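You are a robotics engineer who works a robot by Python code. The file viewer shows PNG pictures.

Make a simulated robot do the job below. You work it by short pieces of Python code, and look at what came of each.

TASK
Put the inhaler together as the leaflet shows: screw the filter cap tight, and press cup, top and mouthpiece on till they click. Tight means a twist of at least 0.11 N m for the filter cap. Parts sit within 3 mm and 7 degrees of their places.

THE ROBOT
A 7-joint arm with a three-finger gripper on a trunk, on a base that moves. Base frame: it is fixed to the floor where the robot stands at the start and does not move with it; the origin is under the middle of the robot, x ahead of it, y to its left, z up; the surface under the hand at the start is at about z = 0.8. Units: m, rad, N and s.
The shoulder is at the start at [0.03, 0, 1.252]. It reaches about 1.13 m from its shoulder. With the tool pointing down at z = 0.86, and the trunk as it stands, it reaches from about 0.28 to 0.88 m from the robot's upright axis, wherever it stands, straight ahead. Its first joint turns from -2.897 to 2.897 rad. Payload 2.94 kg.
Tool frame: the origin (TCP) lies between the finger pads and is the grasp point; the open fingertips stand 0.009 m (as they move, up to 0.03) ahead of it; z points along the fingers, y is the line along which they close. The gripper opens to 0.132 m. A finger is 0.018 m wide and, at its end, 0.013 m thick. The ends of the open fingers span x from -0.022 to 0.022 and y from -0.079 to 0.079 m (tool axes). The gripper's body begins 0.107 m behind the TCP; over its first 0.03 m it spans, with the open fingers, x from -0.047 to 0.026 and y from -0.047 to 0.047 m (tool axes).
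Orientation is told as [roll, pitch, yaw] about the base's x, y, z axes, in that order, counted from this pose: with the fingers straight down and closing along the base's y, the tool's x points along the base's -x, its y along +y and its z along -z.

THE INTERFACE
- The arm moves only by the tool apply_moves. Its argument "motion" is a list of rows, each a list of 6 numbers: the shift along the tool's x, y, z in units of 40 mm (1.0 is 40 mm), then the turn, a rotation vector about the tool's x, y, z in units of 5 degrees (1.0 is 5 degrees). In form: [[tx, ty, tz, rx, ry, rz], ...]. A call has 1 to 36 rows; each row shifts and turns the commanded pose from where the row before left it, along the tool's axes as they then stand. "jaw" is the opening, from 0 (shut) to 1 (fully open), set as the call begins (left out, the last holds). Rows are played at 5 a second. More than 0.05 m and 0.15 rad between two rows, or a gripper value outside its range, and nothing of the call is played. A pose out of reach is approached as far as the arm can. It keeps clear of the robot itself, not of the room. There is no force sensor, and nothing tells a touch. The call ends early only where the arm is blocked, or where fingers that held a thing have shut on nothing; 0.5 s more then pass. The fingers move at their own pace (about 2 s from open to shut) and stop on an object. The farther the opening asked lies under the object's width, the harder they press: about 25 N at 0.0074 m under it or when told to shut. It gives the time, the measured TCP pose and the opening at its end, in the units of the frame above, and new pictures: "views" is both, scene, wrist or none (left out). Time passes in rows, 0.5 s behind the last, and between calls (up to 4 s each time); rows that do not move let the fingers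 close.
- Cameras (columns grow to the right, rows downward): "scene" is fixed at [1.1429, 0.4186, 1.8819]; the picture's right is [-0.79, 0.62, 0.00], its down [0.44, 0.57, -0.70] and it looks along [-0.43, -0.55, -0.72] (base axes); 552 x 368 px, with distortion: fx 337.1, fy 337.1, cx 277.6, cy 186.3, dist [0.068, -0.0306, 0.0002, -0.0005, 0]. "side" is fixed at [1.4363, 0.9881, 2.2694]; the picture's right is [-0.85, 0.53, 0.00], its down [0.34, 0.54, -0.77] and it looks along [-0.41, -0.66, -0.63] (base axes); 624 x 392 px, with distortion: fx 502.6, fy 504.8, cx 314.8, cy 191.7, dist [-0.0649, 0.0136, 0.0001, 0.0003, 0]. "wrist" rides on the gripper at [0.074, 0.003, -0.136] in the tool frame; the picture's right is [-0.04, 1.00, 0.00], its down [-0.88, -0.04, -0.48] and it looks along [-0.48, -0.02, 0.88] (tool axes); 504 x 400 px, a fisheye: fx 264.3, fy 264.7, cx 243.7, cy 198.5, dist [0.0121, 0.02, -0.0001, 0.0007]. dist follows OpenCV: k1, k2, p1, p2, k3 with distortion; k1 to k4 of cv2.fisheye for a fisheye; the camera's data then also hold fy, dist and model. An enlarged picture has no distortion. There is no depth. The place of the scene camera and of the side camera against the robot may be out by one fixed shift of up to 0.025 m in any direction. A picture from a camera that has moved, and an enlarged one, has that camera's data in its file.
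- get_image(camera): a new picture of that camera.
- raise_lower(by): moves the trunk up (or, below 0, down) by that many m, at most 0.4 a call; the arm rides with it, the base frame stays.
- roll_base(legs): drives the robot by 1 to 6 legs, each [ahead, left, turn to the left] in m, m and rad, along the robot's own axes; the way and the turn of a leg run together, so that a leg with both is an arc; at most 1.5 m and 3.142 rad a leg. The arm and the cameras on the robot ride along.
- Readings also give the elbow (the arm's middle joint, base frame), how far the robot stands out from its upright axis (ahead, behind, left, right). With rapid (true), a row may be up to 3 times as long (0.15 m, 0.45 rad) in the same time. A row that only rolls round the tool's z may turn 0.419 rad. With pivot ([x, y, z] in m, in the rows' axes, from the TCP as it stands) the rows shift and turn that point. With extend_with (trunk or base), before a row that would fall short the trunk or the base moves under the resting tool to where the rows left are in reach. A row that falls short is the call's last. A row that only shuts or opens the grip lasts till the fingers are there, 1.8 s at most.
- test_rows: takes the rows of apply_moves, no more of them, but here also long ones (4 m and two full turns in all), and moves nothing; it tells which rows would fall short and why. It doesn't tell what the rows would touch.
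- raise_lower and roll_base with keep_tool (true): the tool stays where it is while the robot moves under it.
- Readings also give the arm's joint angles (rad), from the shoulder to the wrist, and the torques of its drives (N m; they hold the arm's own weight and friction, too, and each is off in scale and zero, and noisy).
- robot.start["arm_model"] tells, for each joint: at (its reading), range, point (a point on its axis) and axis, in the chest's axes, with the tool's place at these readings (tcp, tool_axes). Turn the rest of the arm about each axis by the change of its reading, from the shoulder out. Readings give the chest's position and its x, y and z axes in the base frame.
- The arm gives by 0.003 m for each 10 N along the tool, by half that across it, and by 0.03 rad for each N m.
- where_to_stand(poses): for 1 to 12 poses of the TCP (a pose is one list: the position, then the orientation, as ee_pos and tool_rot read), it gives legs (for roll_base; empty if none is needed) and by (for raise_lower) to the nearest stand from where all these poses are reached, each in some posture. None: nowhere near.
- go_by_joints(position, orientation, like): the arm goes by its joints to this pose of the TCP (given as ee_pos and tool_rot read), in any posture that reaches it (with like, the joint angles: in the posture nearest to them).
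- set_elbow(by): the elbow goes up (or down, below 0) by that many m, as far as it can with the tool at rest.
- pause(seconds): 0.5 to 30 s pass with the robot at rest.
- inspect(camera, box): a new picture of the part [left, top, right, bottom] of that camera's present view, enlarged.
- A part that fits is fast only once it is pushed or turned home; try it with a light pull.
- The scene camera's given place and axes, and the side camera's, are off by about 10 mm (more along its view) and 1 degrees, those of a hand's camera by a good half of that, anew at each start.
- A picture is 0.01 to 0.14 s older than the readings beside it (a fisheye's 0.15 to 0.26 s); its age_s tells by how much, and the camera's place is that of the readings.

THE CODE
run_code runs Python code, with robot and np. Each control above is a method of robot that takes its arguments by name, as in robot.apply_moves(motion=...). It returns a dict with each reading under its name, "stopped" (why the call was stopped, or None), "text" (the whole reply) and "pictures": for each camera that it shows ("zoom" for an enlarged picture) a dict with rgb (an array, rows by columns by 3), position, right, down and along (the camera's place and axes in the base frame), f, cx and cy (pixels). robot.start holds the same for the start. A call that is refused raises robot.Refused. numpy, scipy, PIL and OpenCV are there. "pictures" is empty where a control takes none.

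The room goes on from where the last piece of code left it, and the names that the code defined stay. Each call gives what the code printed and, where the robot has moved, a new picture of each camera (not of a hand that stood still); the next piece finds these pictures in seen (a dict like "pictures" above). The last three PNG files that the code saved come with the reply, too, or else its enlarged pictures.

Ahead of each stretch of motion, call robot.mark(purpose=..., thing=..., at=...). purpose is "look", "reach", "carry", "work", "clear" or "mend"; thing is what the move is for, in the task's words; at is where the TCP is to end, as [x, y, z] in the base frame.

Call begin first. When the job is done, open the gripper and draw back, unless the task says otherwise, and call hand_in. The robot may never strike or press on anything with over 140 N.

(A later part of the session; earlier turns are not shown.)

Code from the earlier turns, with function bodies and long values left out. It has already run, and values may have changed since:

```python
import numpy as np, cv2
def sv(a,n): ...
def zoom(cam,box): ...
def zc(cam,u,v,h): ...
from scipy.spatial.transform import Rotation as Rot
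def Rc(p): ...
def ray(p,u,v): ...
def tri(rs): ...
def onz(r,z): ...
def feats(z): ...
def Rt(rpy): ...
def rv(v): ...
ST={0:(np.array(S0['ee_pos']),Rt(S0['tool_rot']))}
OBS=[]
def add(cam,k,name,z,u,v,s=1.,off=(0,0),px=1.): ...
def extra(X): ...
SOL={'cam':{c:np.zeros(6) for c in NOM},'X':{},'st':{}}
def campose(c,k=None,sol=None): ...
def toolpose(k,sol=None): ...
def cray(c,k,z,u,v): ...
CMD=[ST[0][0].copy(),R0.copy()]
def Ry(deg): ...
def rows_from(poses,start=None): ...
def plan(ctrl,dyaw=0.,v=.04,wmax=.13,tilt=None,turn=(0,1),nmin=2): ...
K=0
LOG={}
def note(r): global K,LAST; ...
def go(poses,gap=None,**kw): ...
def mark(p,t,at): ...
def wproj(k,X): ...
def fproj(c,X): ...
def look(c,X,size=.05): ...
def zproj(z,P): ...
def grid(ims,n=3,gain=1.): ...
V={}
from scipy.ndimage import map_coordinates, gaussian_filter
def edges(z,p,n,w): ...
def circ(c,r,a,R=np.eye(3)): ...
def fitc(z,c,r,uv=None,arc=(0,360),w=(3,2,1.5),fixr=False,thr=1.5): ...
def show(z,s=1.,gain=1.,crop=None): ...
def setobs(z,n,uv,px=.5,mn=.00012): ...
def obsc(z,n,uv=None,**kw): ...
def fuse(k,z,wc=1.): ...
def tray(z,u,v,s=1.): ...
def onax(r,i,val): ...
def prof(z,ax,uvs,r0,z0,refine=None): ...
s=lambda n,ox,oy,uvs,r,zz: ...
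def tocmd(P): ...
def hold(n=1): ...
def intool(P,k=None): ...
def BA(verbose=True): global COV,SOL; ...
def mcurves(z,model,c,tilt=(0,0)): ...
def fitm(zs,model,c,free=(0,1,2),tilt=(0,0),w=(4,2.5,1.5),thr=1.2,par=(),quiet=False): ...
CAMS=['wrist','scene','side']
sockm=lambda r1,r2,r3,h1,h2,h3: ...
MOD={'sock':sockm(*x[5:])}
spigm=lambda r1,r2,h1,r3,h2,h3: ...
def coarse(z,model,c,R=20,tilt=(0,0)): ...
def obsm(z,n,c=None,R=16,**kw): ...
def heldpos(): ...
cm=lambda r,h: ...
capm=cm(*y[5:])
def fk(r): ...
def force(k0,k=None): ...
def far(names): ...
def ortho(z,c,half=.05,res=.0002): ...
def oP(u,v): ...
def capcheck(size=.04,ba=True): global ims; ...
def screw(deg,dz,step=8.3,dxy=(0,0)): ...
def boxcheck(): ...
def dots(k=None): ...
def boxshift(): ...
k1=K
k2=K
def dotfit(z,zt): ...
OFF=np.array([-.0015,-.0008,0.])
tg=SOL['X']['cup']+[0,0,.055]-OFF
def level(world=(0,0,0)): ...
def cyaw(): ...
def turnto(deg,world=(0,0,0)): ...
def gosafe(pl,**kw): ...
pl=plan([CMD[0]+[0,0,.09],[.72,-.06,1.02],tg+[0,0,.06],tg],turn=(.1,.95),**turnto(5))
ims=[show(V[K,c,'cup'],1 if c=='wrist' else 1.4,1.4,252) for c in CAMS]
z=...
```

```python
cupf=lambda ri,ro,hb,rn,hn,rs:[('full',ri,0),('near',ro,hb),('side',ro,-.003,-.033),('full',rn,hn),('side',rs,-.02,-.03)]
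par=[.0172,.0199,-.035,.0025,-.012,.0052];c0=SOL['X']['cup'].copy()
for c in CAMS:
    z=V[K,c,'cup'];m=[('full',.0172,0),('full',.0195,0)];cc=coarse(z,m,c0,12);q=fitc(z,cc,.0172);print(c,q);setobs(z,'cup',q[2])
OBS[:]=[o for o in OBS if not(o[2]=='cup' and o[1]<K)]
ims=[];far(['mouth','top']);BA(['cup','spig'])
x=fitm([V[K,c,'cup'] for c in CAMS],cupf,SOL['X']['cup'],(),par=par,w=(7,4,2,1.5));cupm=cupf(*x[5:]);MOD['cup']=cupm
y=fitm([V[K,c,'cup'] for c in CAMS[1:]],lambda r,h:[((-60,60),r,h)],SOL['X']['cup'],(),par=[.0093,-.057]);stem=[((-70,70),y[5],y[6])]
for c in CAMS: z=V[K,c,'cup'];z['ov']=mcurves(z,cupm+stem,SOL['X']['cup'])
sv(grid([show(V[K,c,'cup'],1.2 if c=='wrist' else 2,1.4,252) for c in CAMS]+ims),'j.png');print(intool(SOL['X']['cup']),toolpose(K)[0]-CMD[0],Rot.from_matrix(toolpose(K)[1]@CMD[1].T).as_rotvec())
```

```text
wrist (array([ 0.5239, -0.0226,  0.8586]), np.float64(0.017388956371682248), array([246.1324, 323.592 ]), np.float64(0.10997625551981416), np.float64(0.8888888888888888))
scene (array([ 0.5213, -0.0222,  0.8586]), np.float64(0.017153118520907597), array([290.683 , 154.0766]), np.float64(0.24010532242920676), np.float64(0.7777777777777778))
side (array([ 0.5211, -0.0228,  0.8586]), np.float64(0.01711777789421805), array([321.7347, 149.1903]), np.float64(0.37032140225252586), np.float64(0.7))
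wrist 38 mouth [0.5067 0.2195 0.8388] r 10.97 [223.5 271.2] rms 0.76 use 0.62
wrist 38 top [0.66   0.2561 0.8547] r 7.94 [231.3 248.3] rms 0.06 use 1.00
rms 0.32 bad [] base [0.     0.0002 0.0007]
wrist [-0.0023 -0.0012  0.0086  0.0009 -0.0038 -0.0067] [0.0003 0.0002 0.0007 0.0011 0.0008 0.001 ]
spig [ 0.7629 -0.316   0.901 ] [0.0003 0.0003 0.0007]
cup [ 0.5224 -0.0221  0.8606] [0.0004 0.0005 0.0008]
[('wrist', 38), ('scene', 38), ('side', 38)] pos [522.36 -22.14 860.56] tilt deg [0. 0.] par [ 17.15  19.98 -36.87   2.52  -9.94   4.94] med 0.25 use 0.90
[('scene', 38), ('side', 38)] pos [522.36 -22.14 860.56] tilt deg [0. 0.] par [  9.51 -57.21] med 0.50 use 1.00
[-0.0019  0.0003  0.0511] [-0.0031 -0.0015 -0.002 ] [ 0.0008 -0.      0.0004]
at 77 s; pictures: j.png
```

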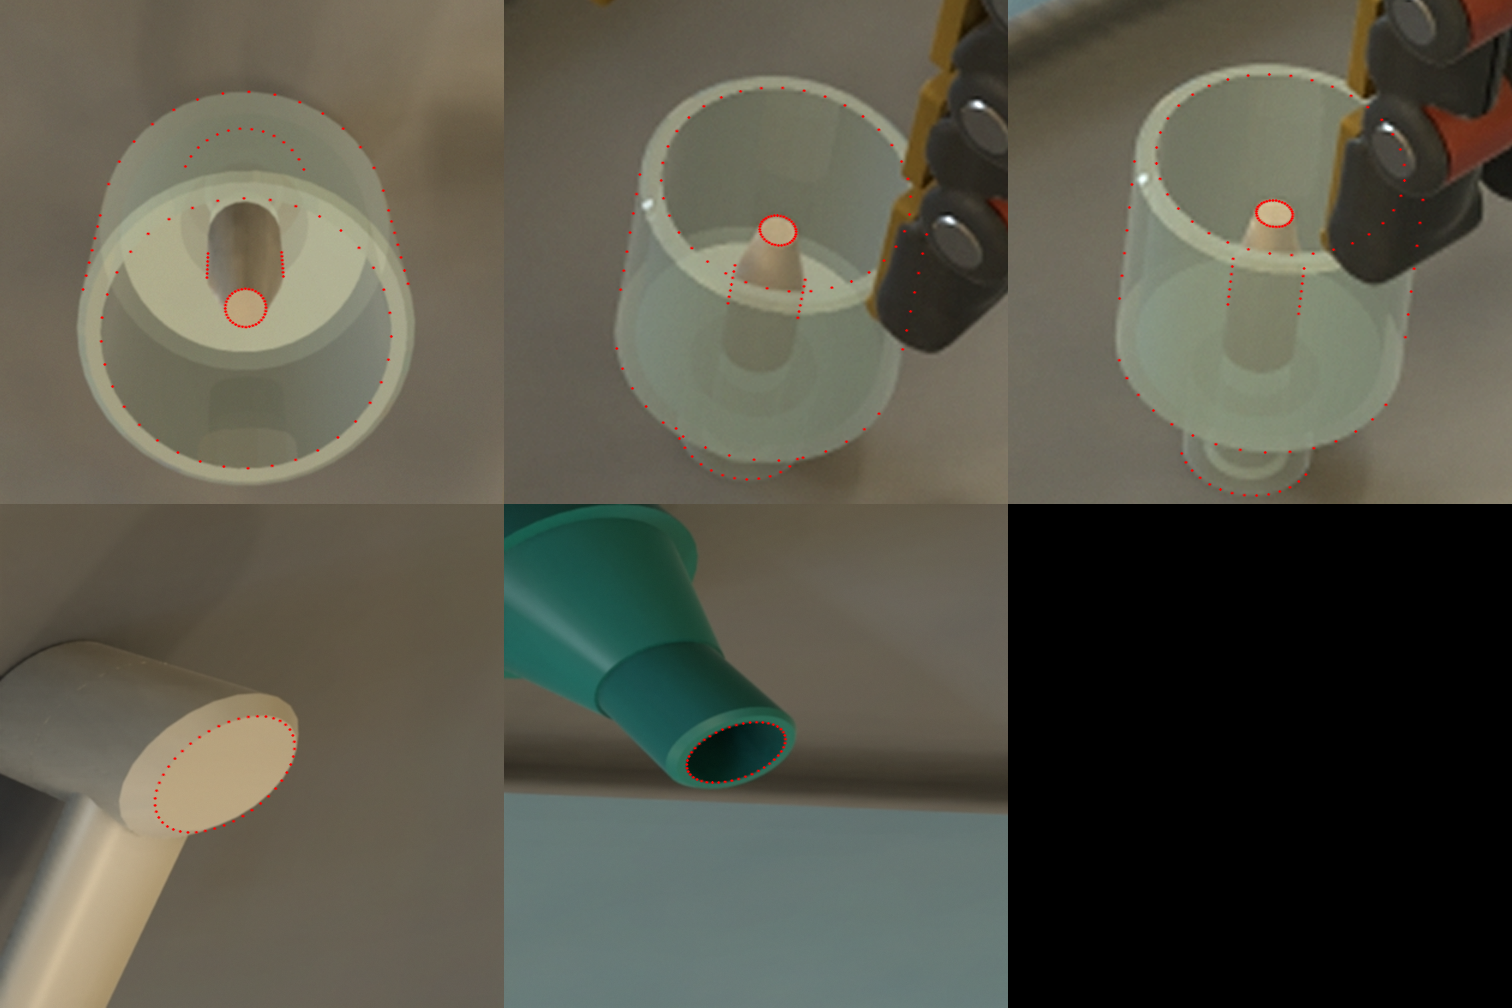

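```python
tg=tocmd(SOL['X']['cup']+[0,0,.011]-CMD[1]@[0,.0004,0]);mark('reach','cup',tg)
go(plan([[tg[0],tg[1],.90],tg],v=.018))
V[K,'wrist','cup']=z=look('wrist',SOL['X']['cup']-[0,0,.02],.04);fuse(K,z,0);x=fitm([z],cupm,coarse(z,cupm,SOL['X']['cup']),(0,1,2));print(intool(x[:3]));ims=[show(z,1,1.5)]
if np.abs(intool(x[:3])[:2]-[0,.0004]).max()<.001:
    go(hold(),gap=.030)
    V[K,'wrist','cup']=z=look('wrist',SOL['X']['cup']-[0,0,.02],.04);fuse(K,z,0);x=fitm([z],cupm,coarse(z,cupm,SOL['X']['cup']),(0,1,2,3,4));print(intool(x[:3]));ims.append(show(z,1,1.5))
    ims.append(show(look('scene',SOL['X']['cup']-[0,0,.02],.04),1.4,1.5,252))
sv(grid(ims),'a2.png')
```

```text
39 t 78.1 stopped None pos [0.5226, -0.0229, 0.872] rot [0.002, 0.001, 0.088] gap 0.0559 | meas-cmd mm [-2.8 -1.8 -1.5] mrad [2. 1. 1.]
   q [-0.346, 0.44, 0.719, 1.576, 0.002, 0.403, 0.257] tau [0.99, -30.39, -19.74, -7.29, -0.07, -0.06, -0.18] chest [0.0052, -0.1987, 1.2511]
fuse 39 cam-cmd [-2.6 -2.7 -2.2] ee-cmd [-2.8 -1.8 -1.5] rot [ 0.1  0.3 -1.7] [1.9 1.2 0.7]
[('wrist', 39)] pos [523.14 -22.44 858.89] tilt deg [0. 0.] par [] med 0.01 use 0.97
[-0.0005  0.0008  0.0128]
40 t 79.3 stopped None pos [0.5222, -0.0229, 0.8716] rot [0.0, 0.001, 0.088] gap 0.0393 | meas-cmd mm [-3.2 -1.8 -1.9] mrad [-0.  1.  1.]
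   q [-0.347, 0.44, 0.717, 1.576, 0.0, 0.405, 0.26] tau [0.57, -29.57, -19.4, -7.97, -0.2, 0.12, -0.07] chest [0.0051, -0.1987, 1.2511]
fuse 40 cam-cmd [-2.4 -2.3 -2.2] ee-cmd [-3.2 -1.8 -1.9] rot [ 0.1  2.5 -0.7] [-0.1  1.   0.7]
[('wrist', 40)] pos [522.97 -22.76 860.36] tilt deg [0.07 0.04] par [] med 0.02 use 0.95
[-0.0004  0.0003  0.0111]
at 79 s; pictures: scene, wrist, side, a2.png
```

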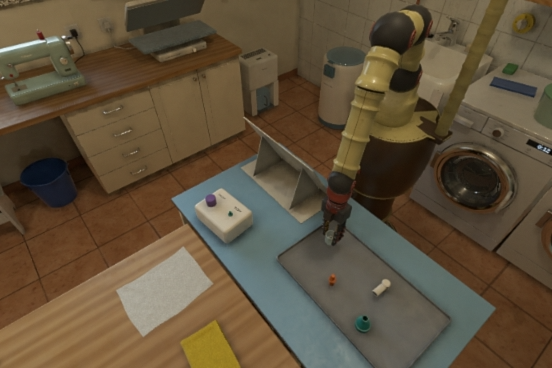

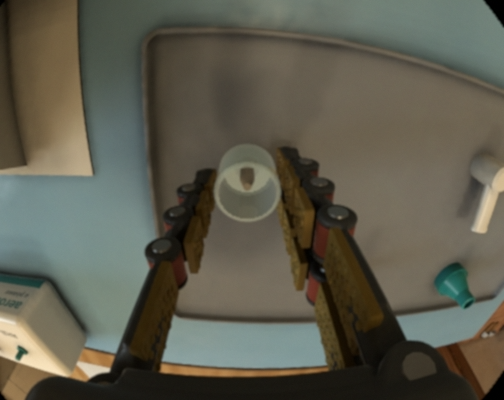

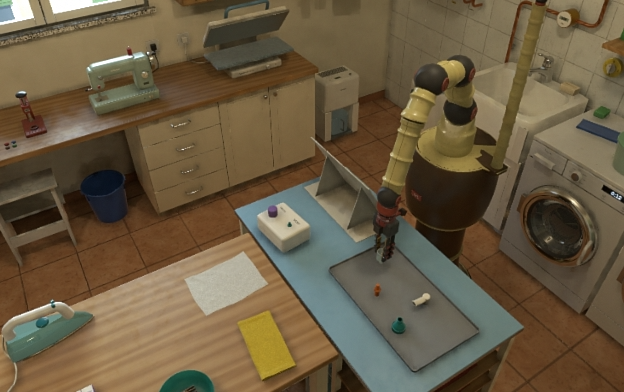

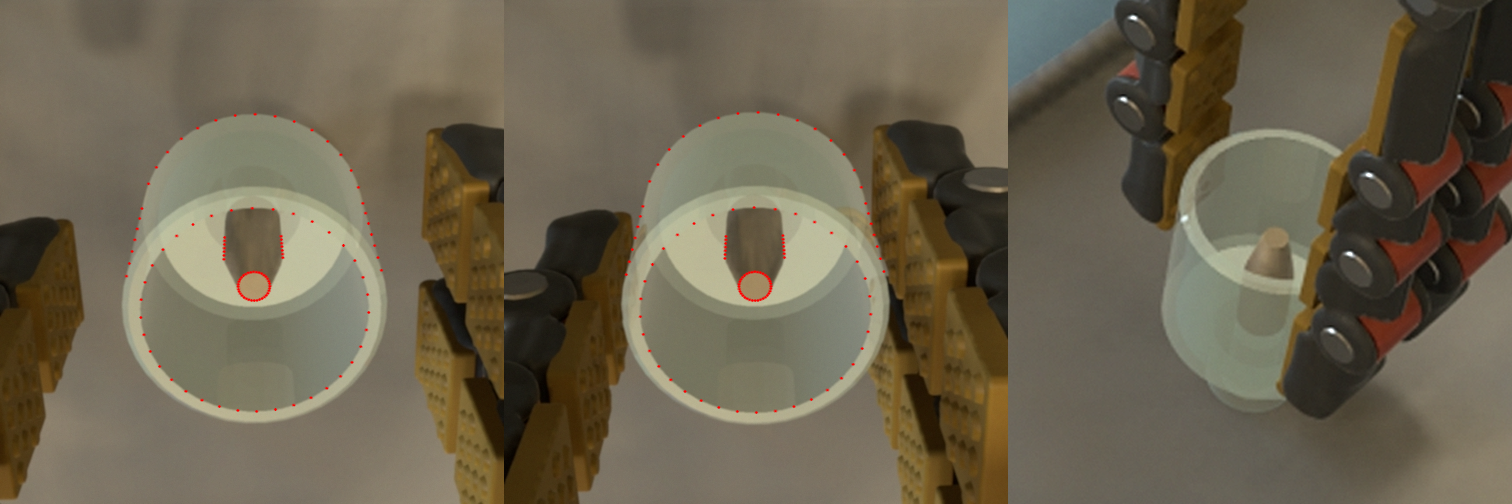

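```python
HT=np.array([-.0003,.0004,.0113]);OFF=np.array([-.001,-.001,-.0015])
Rf=Ry(60);tg=SOL['X']['spig']+[.0003,0,.0575+.014]-Rf@HT-OFF
mark('carry','cup',tg-[0,0,.028])
pl=plan([CMD[0]+[0,0,.11],[.72,-.10,1.04],tg+[0,0,.05],tg],turn=(.15,.9),**turnto(60,(0,-.002,0)));print(np.array([p for p,_ in pl]).round(3))
gosafe(pl)
def snap(dz=.04,size=.05):
    for c in CAMS: V[K,c,'held']=look(c,heldpos()-[0,0,dz],size)
    fuse(K,V[K,'wrist','held'],0)
snap(.045);ims=[]
for c in CAMS:
    z=V[K,c,'held'];z['ov']=mcurves(z,cupm+stem,heldpos())+mcurves(z,MOD['spig'],SOL['X']['spig']);ims.append(show(z,1.3 if c=='wrist' else 1.8,1.3,325))
SOL['X']['cap2']=np.r_[SOL['X']['sock'][:2],.9158]
for c in CAMS:
    V[K,c,'cap2']=z=look(c,SOL['X']['cap2'],.03);obsm(z,'cap2');ims.append(show(z,1.3 if c=='wrist' else 1.8,1.3,325))
sv(grid(ims),'a3.png');print(heldpos())
```

```text
[[ 0.526 -0.021  0.886]
 [ 0.529 -0.022  0.912]
 [ 0.541 -0.027  0.949]
 [ 0.563 -0.036  0.979]
 [ 0.593 -0.049  1.   ]
 [ 0.627 -0.062  1.013]
 [ 0.66  -0.08   1.022]
 [ 0.69  -0.104  1.03 ]
 [ 0.714 -0.134  1.035]
 [ 0.731 -0.169  1.037]
 [ 0.742 -0.206  1.038]
 [ 0.75  -0.244  1.035]
 [ 0.757 -0.281  1.027]
 [ 0.762 -0.305  1.012]
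 [ 0.764 -0.314  0.995]
 [ 0.764 -0.315  0.985]]
41 t 83.0 stopped None pos [0.7634, -0.3182, 0.983] rot [-0.002, 0.003, 1.049] gap 0.0393 | meas-cmd mm [-1.  -2.7 -2.3] mrad [-4.  2.  2.]
   q [0.157, 0.766, 0.384, 1.051, 0.0, 0.934, -1.206] tau [0.75, -39.23, -24.69, -13.22, -0.15, 0.19, -0.16] chest [0.0076, -0.2021, 1.2513]
fuse 41 cam-cmd [-1.  -1.6 -2.9] ee-cmd [-1.  -2.7 -2.3] rot [-0.   2.1  3.3] [-3.6  1.8  1.8]
[('wrist', 41)] pos [ 789.16 -408.92  915.8 ] tilt deg [0. 0.] par [] med 0.25 use 0.89
[('scene', 41)] pos [ 788.95 -409.07  915.8 ] tilt deg [0. 0.] par [] med 0.04 use 0.82
[('side', 41)] pos [ 788.84 -409.07  915.8 ] tilt deg [0. 0.] par [] med 0.03 use 0.94
[ 0.7632 -0.3172  0.9714]
at 83 s; pictures: scene, wrist, side, a3.png
```

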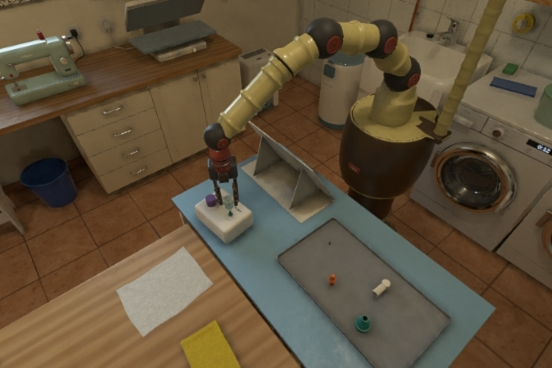

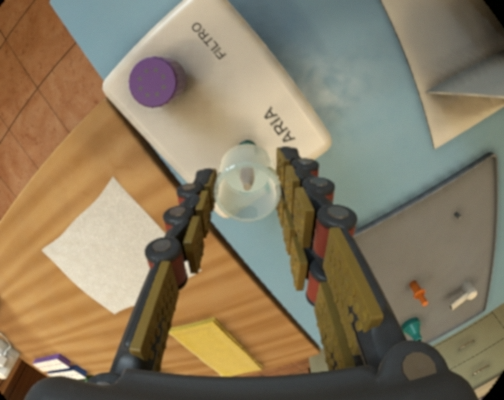

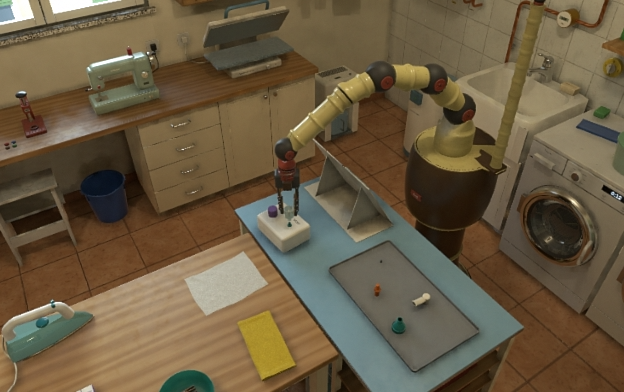

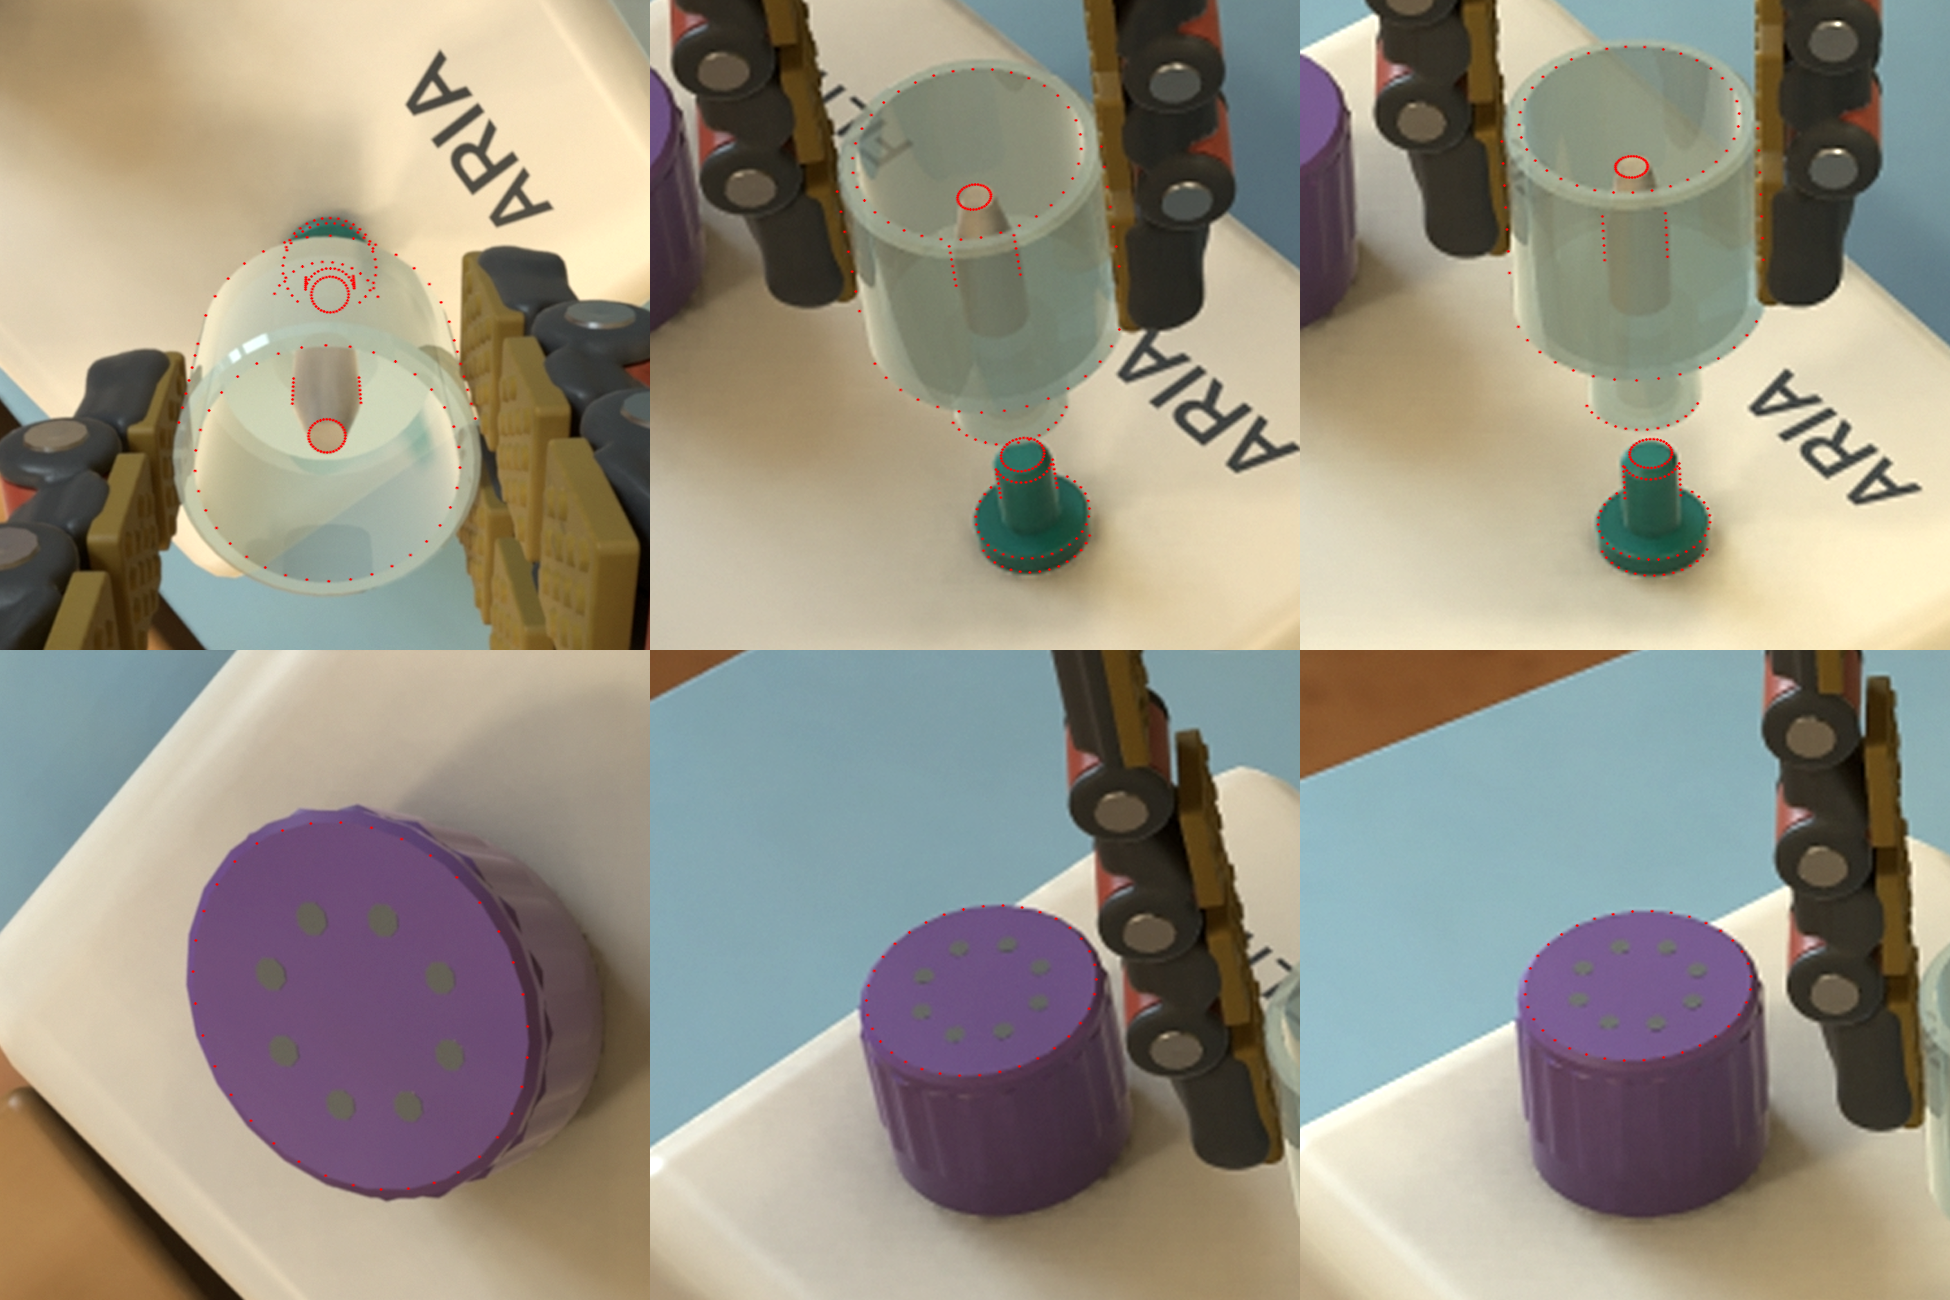

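```python
ims=[show(look(c,[.5224,-.022,.808],.025),1 if c=='wrist' else 1.4,1.5,252) for c in CAMS]
SOL['X']['spig2']=SOL['X']['spig']+[.0003,0,0]
for c in CAMS[1:]: V[K,c,'spig']=z=look(c,SOL['X']['spig'],.025);obsm(z,'spig2',R=5)
far(['baf'])
def heldobs(name,model,R=5):
    SOL['X'][name]=HT.copy()
    for c in CAMS:
        z=V[K,c,'held'];x=fitm([z],model,coarse(z,model,heldpos(),R),(0,1),w=(3,2,1.5));setobs(z,name,zproj(z,x[:3])[0])
    BA([name,'spig2','cap2']);HT[:]=SOL['X'][name]
heldobs('T_cup',[cupm[0],cupm[3]])
x=fitm([V[K,c,'held'] for c in CAMS],cupm,heldpos(),(0,1,2,3,4));b=x[:3]+rv([x[3],x[4],0])@[0,0,-.0575];print('stem end - spigot',(b-SOL['X']['spig2'])*1e3,toolpose(K)[0]-CMD[0],Rot.from_matrix(toolpose(K)[1]@Ry(60).T).as_rotvec())
sv(grid(ims+[show(V[K,c,'held'],1 if c=='wrist' else 1.4,1.3,252) for c in CAMS[:2]]),'a4.png')
```

```text
[('scene', 41)] pos [ 763.17 -316.1   900.97] tilt deg [0. 0.] par [] med 0.23 use 0.81
[('side', 41)] pos [ 763.18 -315.91  900.97] tilt deg [0. 0.] par [] med 0.24 use 0.88
wrist 41 baf [0.6338 0.0954 0.859 ] r 4.79 [237.5 247.1] rms 0.27 use 0.96
[('wrist', 41)] pos [ 763.39 -317.03  971.39] tilt deg [0. 0.] par [] med 0.24 use 0.92
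[('scene', 41)] pos [ 762.78 -316.88  971.39] tilt deg [0. 0.] par [] med 0.24 use 0.93
[('side', 41)] pos [ 762.84 -317.09  971.39] tilt deg [0. 0.] par [] med 0.23 use 0.94
rms 0.31 bad [] base [0.0001 0.0002 0.0007]
wrist [-0.0023 -0.0012  0.0085  0.001  -0.0037 -0.0066] [0.0003 0.0002 0.0007 0.0011 0.0008 0.0009]
cap2 [ 0.789  -0.4089  0.9158] [0.0004 0.0006 0.0009]
spig2 [ 0.7629 -0.3167  0.9   ] [0.0008 0.0015 0.0019]
T_cup [-0.0007  0.0004  0.0117] [0.0003 0.0002 0.0008]
[('wrist', 41), ('scene', 41), ('side', 41)] pos [ 763.09 -316.73  971.6 ] tilt deg [ 0.14 -0.05] par [] med 0.25 use 0.91
stem end - spigot [ 0.2429  0.1414 14.0787] [-0.0014 -0.002  -0.0019] [-0.0015 -0.0003  0.0024]
at 83 s; pictures: a4.png
```

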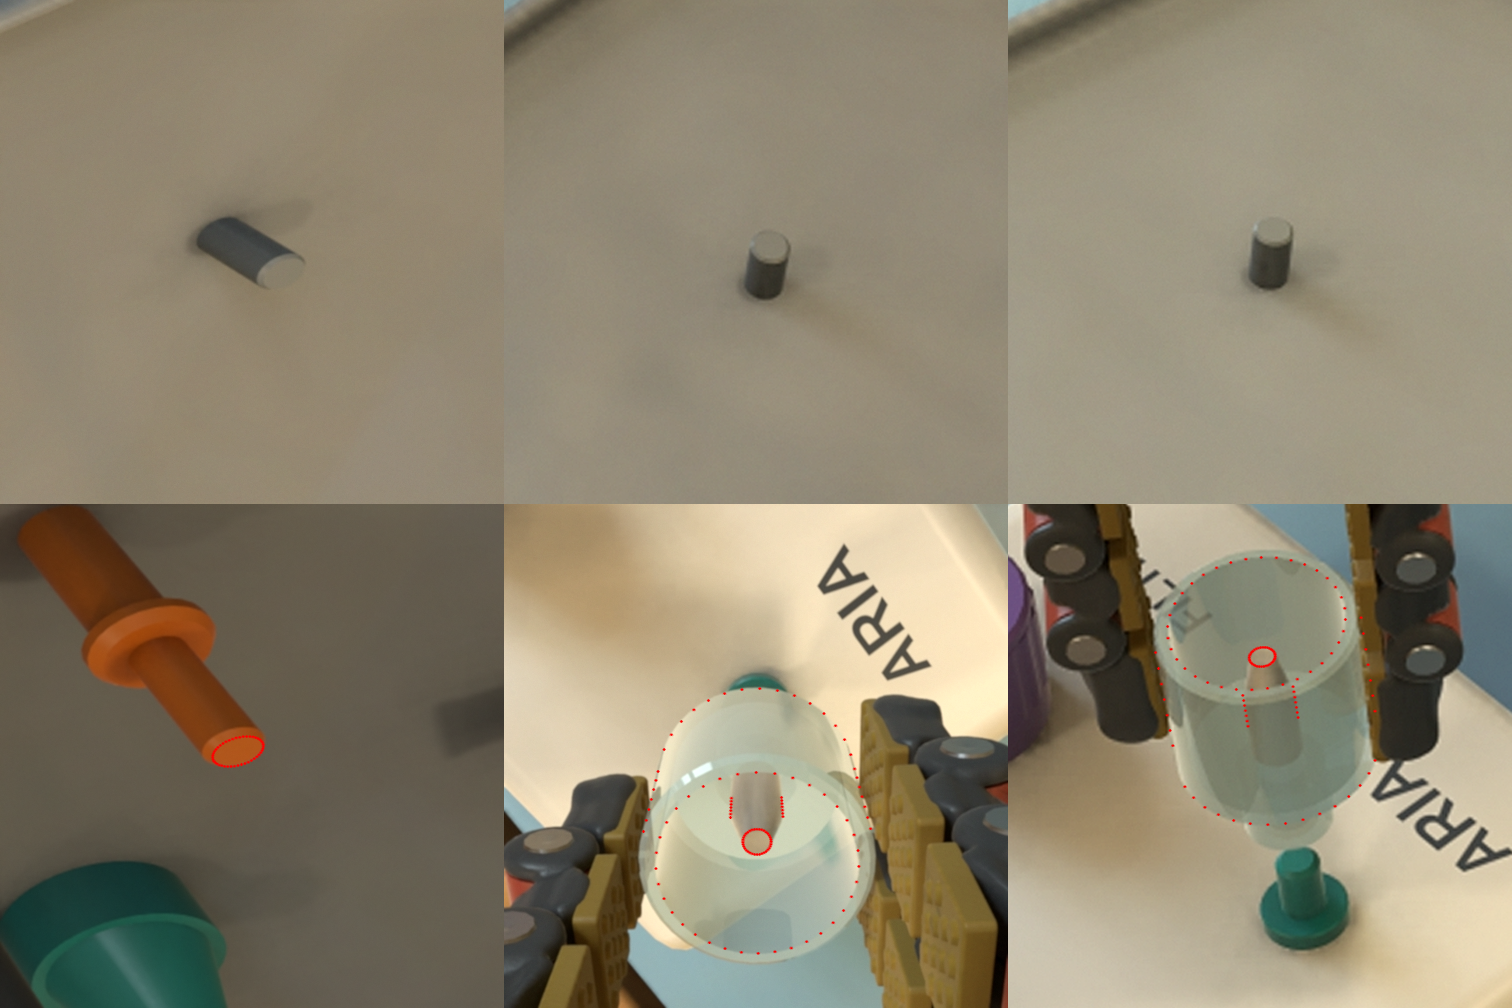

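```python
OBS[:]=[o for o in OBS if o[2]!='spig2'];SP2=np.array([.76317,-.3160,.90097]);SOL['X']['spig2']=SP2
def check(model,dz=.04,size=.05,ax=None,name=None,R=10):
    snap(dz,size);ims=[];ax=SP2 if ax is None else ax;zs=[]
    for c in CAMS[1:]:
        z=V[K,c,'held'];cc=coarse(z,model,np.r_[ax[:2],heldpos()[2]],R);o,d=cray(c,K,z,*zproj(z,cc)[0]);cc=onax((o,d),1,ax[1])
        x=fitm([z],model,cc,(0,2),w=(3,2,1.5));zs.append(x[2]);ims.append(show(z,1.6,1.3,300))
    z=V[K,'wrist','held'];x=fitm([z],model,coarse(z,model,heldpos(),14),(0,1,2,3,4));print('   in tool',(intool(x[:3])*1e3).round(1),'z %.2f'%(np.mean(zs)*1e3));ims.insert(0,show(z,1.2,1.3,300))
    sv(grid(ims),f'k{K}.png');return np.mean(zs)
c=CMD[0].copy();d=np.array([0,.00055,0])
go([(c+d+[0,0,-h],CMD[1]) for h in(.004,.009,.013,.016,.019)]);force(41);check(cupm)
```

```text
42 t 85.1 stopped None pos [0.7633, -0.3158, 0.9639] rot [-0.002, 0.003, 1.049] gap 0.0393 | meas-cmd mm [-1.1 -0.9 -2.4] mrad [-4.  2.  2.]
   q [0.155, 0.787, 0.393, 1.045, -0.003, 0.908, -1.203] tau [-0.11, -40.1, -23.82, -12.05, -0.04, 0.28, -0.09] chest [0.0078, -0.2023, 1.2513]
   force on tool [ 0.6 -0.8  0.1] twist 0.04
fuse 42 cam-cmd [-1.  -2.  -2.8] ee-cmd [-1.1 -0.9 -2.4] rot [-3.3  2.   1. ] [-3.6  1.8  1.8]
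[('scene', 42)] pos [ 762.78 -316.    952.03] tilt deg [0. 0.] par [] med 0.25 use 0.88
[('side', 42)] pos [ 762.65 -316.    952.04] tilt deg [0. 0.] par [] med 0.23 use 0.83
[('wrist', 42)] pos [ 763.3  -315.88  952.46] tilt deg [-0.1  -0.03] par [] med 0.23 use 0.86
   in tool [-0.4  0.3 11.2] z 952.03
at 85 s; pictures: scene, wrist, side, k42.png
```

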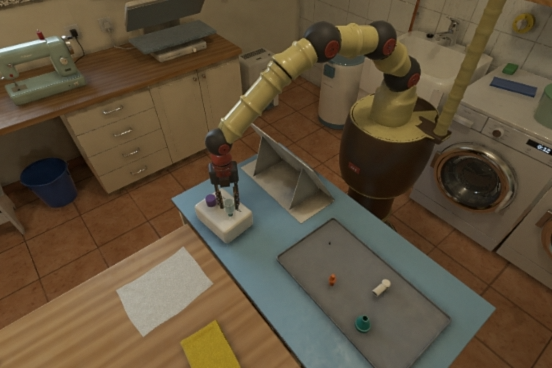

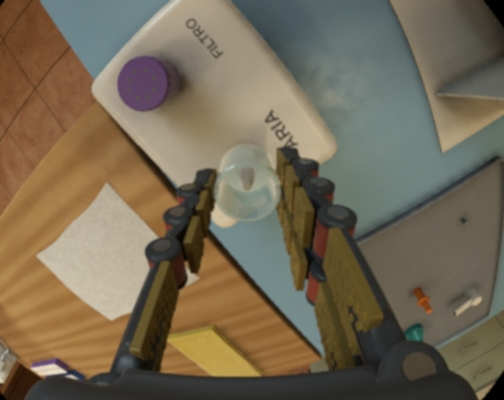

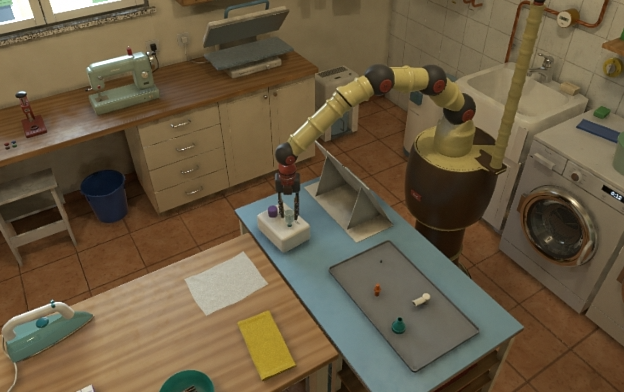

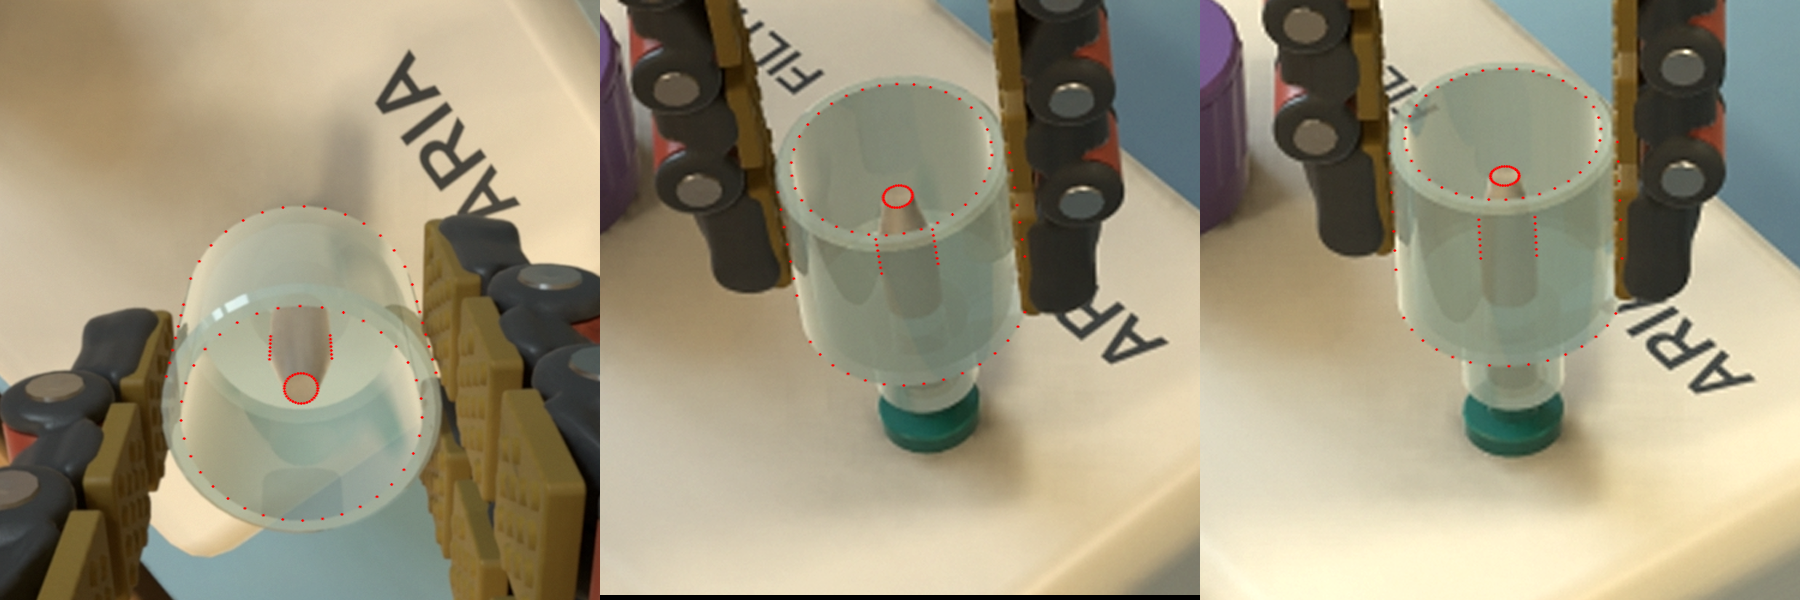

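```python
c=CMD[0].copy();d=np.array([.0002,0,0]);mark('work','cup',c-[0,0,.010])
go([(c+d+[0,0,-h],CMD[1]) for h in(.003,.006,.0085,.0105,.0125,.0143)]);force([41,42]);check(cupm)
```

```text
43 t 86.4 stopped None pos [0.7643, -0.3162, 0.9568] rot [-0.004, 0.003, 1.049] gap 0.0393 | meas-cmd mm [-0.3 -1.3  4.8] mrad [-5.  0.  2.]
   q [0.155, 0.805, 0.393, 1.035, -0.002, 0.902, -1.203] tau [-1.41, -32.84, -19.05, -9.63, 0.34, -0.28, -0.1] chest [0.0065, -0.2023, 1.2512]
   force on tool [-2.2 -1.8 10.4] twist 0.01
fuse 43 cam-cmd [-0.7 -3.   3.5] ee-cmd [-0.3 -1.3  4.8] rot [-3.1  1.4  1.6] [-4.6  0.   1.8]
[('scene', 43)] pos [ 763.22 -316.    944.91] tilt deg [0. 0.] par [] med 0.25 use 0.85
[('side', 43)] pos [ 763.27 -316.    944.72] tilt deg [0. 0.] par [] med 0.23 use 0.81
[('wrist', 43)] pos [ 764.12 -316.59  944.89] tilt deg [-0.18  0.03] par [] med 0.23 use 0.85
   in tool [-0.5  0.3 11.3] z 944.82
at 86 s; pictures: scene, wrist, side, k43.png
```

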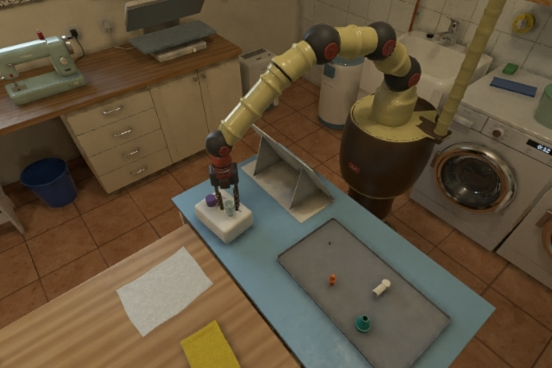

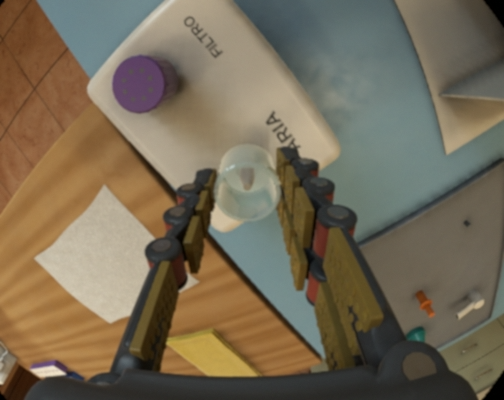

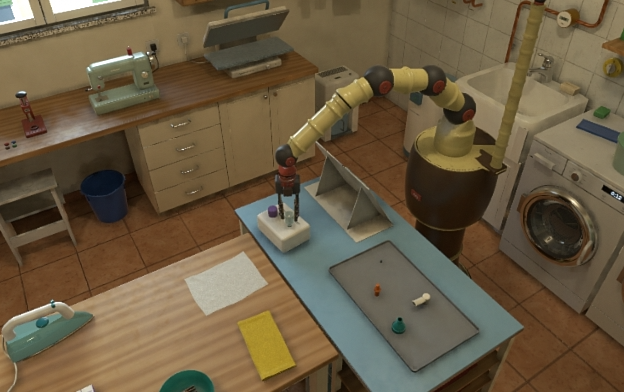

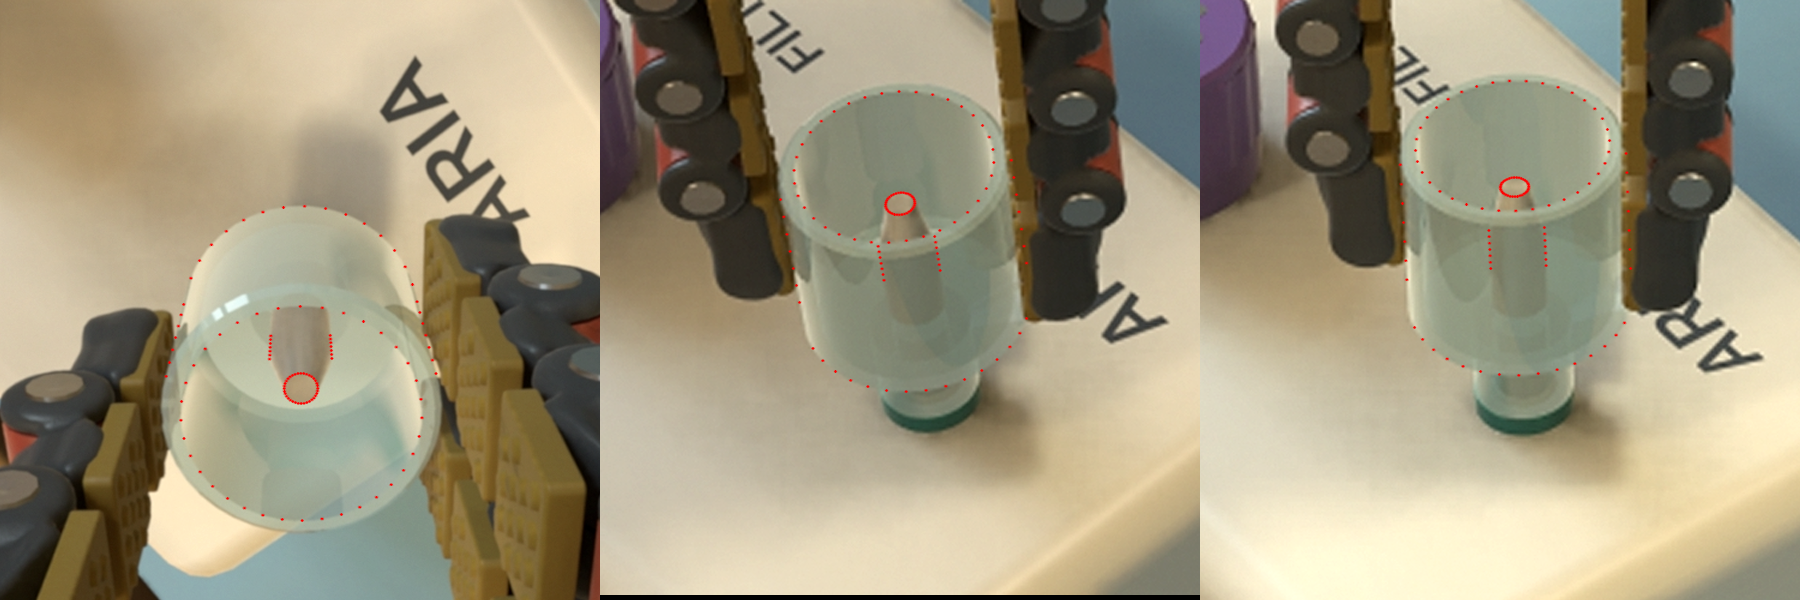

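```python
c=CMD[0].copy()
go([(c+[-.0001,-.0002,-h],CMD[1]) for h in(.002,.004,.006)]);force([41,42]);check(cupm)
```

```text
44 t 87.2 stopped None pos [0.7644, -0.3162, 0.9567] rot [-0.002, 0.003, 1.049] gap 0.0393 | meas-cmd mm [-0.1 -1.1 10.7] mrad [-4.  2.  2.]
   q [0.155, 0.817, 0.387, 1.025, -0.002, 0.911, -1.203] tau [0.38, -25.31, -14.08, -7.06, 0.32, -1.18, -0.18] chest [0.0037, -0.2012, 1.2519]
   force on tool [-5.4 -0.4 21.8] twist 0.01
fuse 44 cam-cmd [-1.6 -2.6  9.2] ee-cmd [-0.1 -1.1 10.7] rot [-2.3  3.4  1.9] [-3.6  1.8  1.8]
[('scene', 44)] pos [ 763.27 -316.    944.85] tilt deg [0. 0.] par [] med 0.25 use 0.87
[('side', 44)] pos [ 763.31 -316.    944.69] tilt deg [0. 0.] par [] med 0.23 use 0.83
[('wrist', 44)] pos [ 763.59 -316.48  944.72] tilt deg [-0.09  0.13] par [] med 0.22 use 0.83
   in tool [-0.4  0.3 11.2] z 944.77
at 87 s; pictures: scene, wrist, side, k44.png
```

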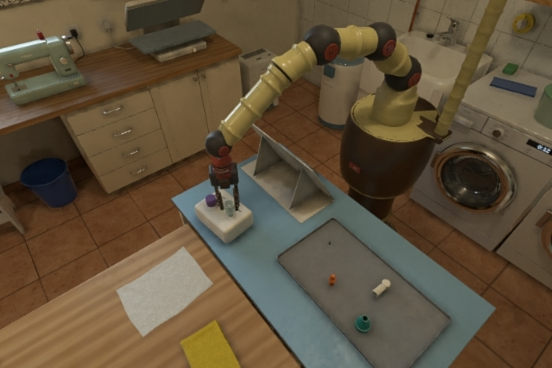

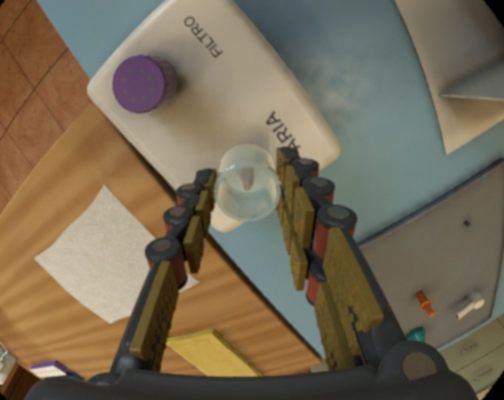

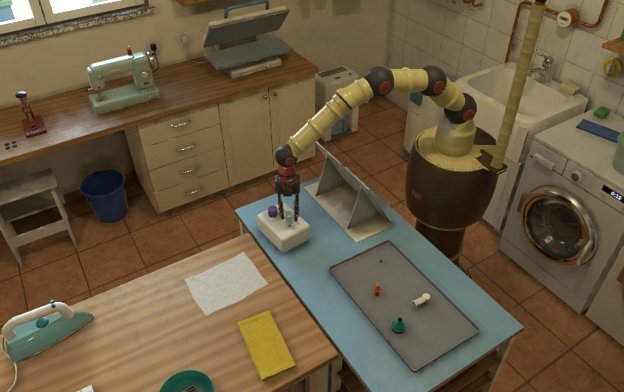

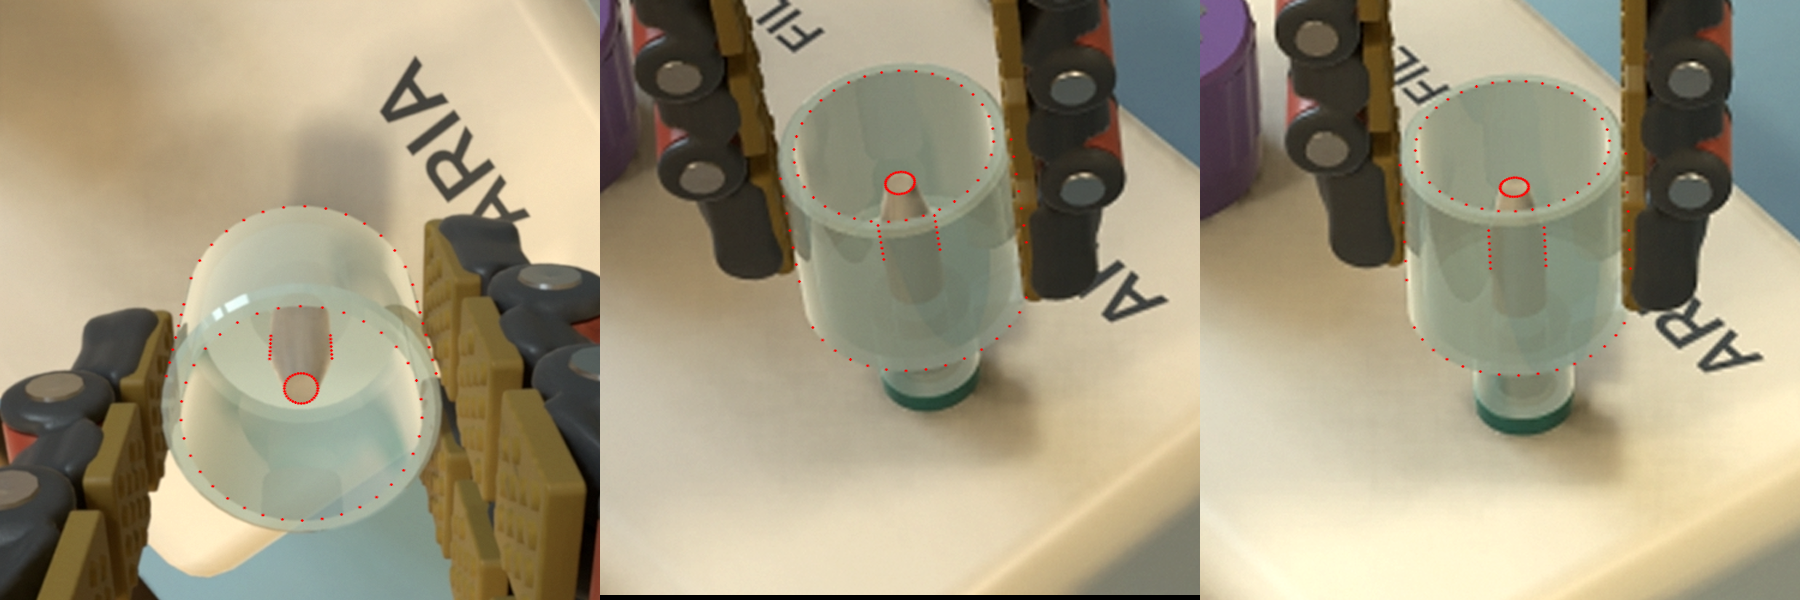

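```python
c=CMD[0].copy();mark('work','cup',ST[K][0])
go([(c+[0,.0001,h],CMD[1]) for h in(.005,.010,.0135,.0156)]);force([41,42]);check(cupm)
```

```text
45 t 88.2 stopped None pos [0.7644, -0.3162, 0.9567] rot [-0.001, 0.005, 1.049] gap 0.0393 | meas-cmd mm [-0.1 -1.2 -4.9] mrad [-5.  4.  2.]
   q [0.155, 0.798, 0.394, 1.042, -0.003, 0.901, -1.203] tau [0.44, -42.68, -26.19, -13.16, 0.25, 0.56, -0.14] chest [0.0092, -0.2026, 1.2499]
   force on tool [ 1.2 -1.2 -4.3] twist 0.04
fuse 45 cam-cmd [-1.7 -2.8 -6.4] ee-cmd [-0.1 -1.2 -4.9] rot [-2.4  4.4  2.1] [-4.8  3.6  1.8]
[('scene', 45)] pos [ 763.22 -316.    944.94] tilt deg [0. 0.] par [] med 0.25 use 0.84
[('side', 45)] pos [ 763.26 -316.    944.73] tilt deg [0. 0.] par [] med 0.25 use 0.81
[('wrist', 45)] pos [ 763.48 -316.53  944.72] tilt deg [-0.18  0.03] par [] med 0.22 use 0.83
   in tool [-0.4  0.3 11.2] z 944.83
at 88 s; pictures: scene, wrist, side, k45.png
```

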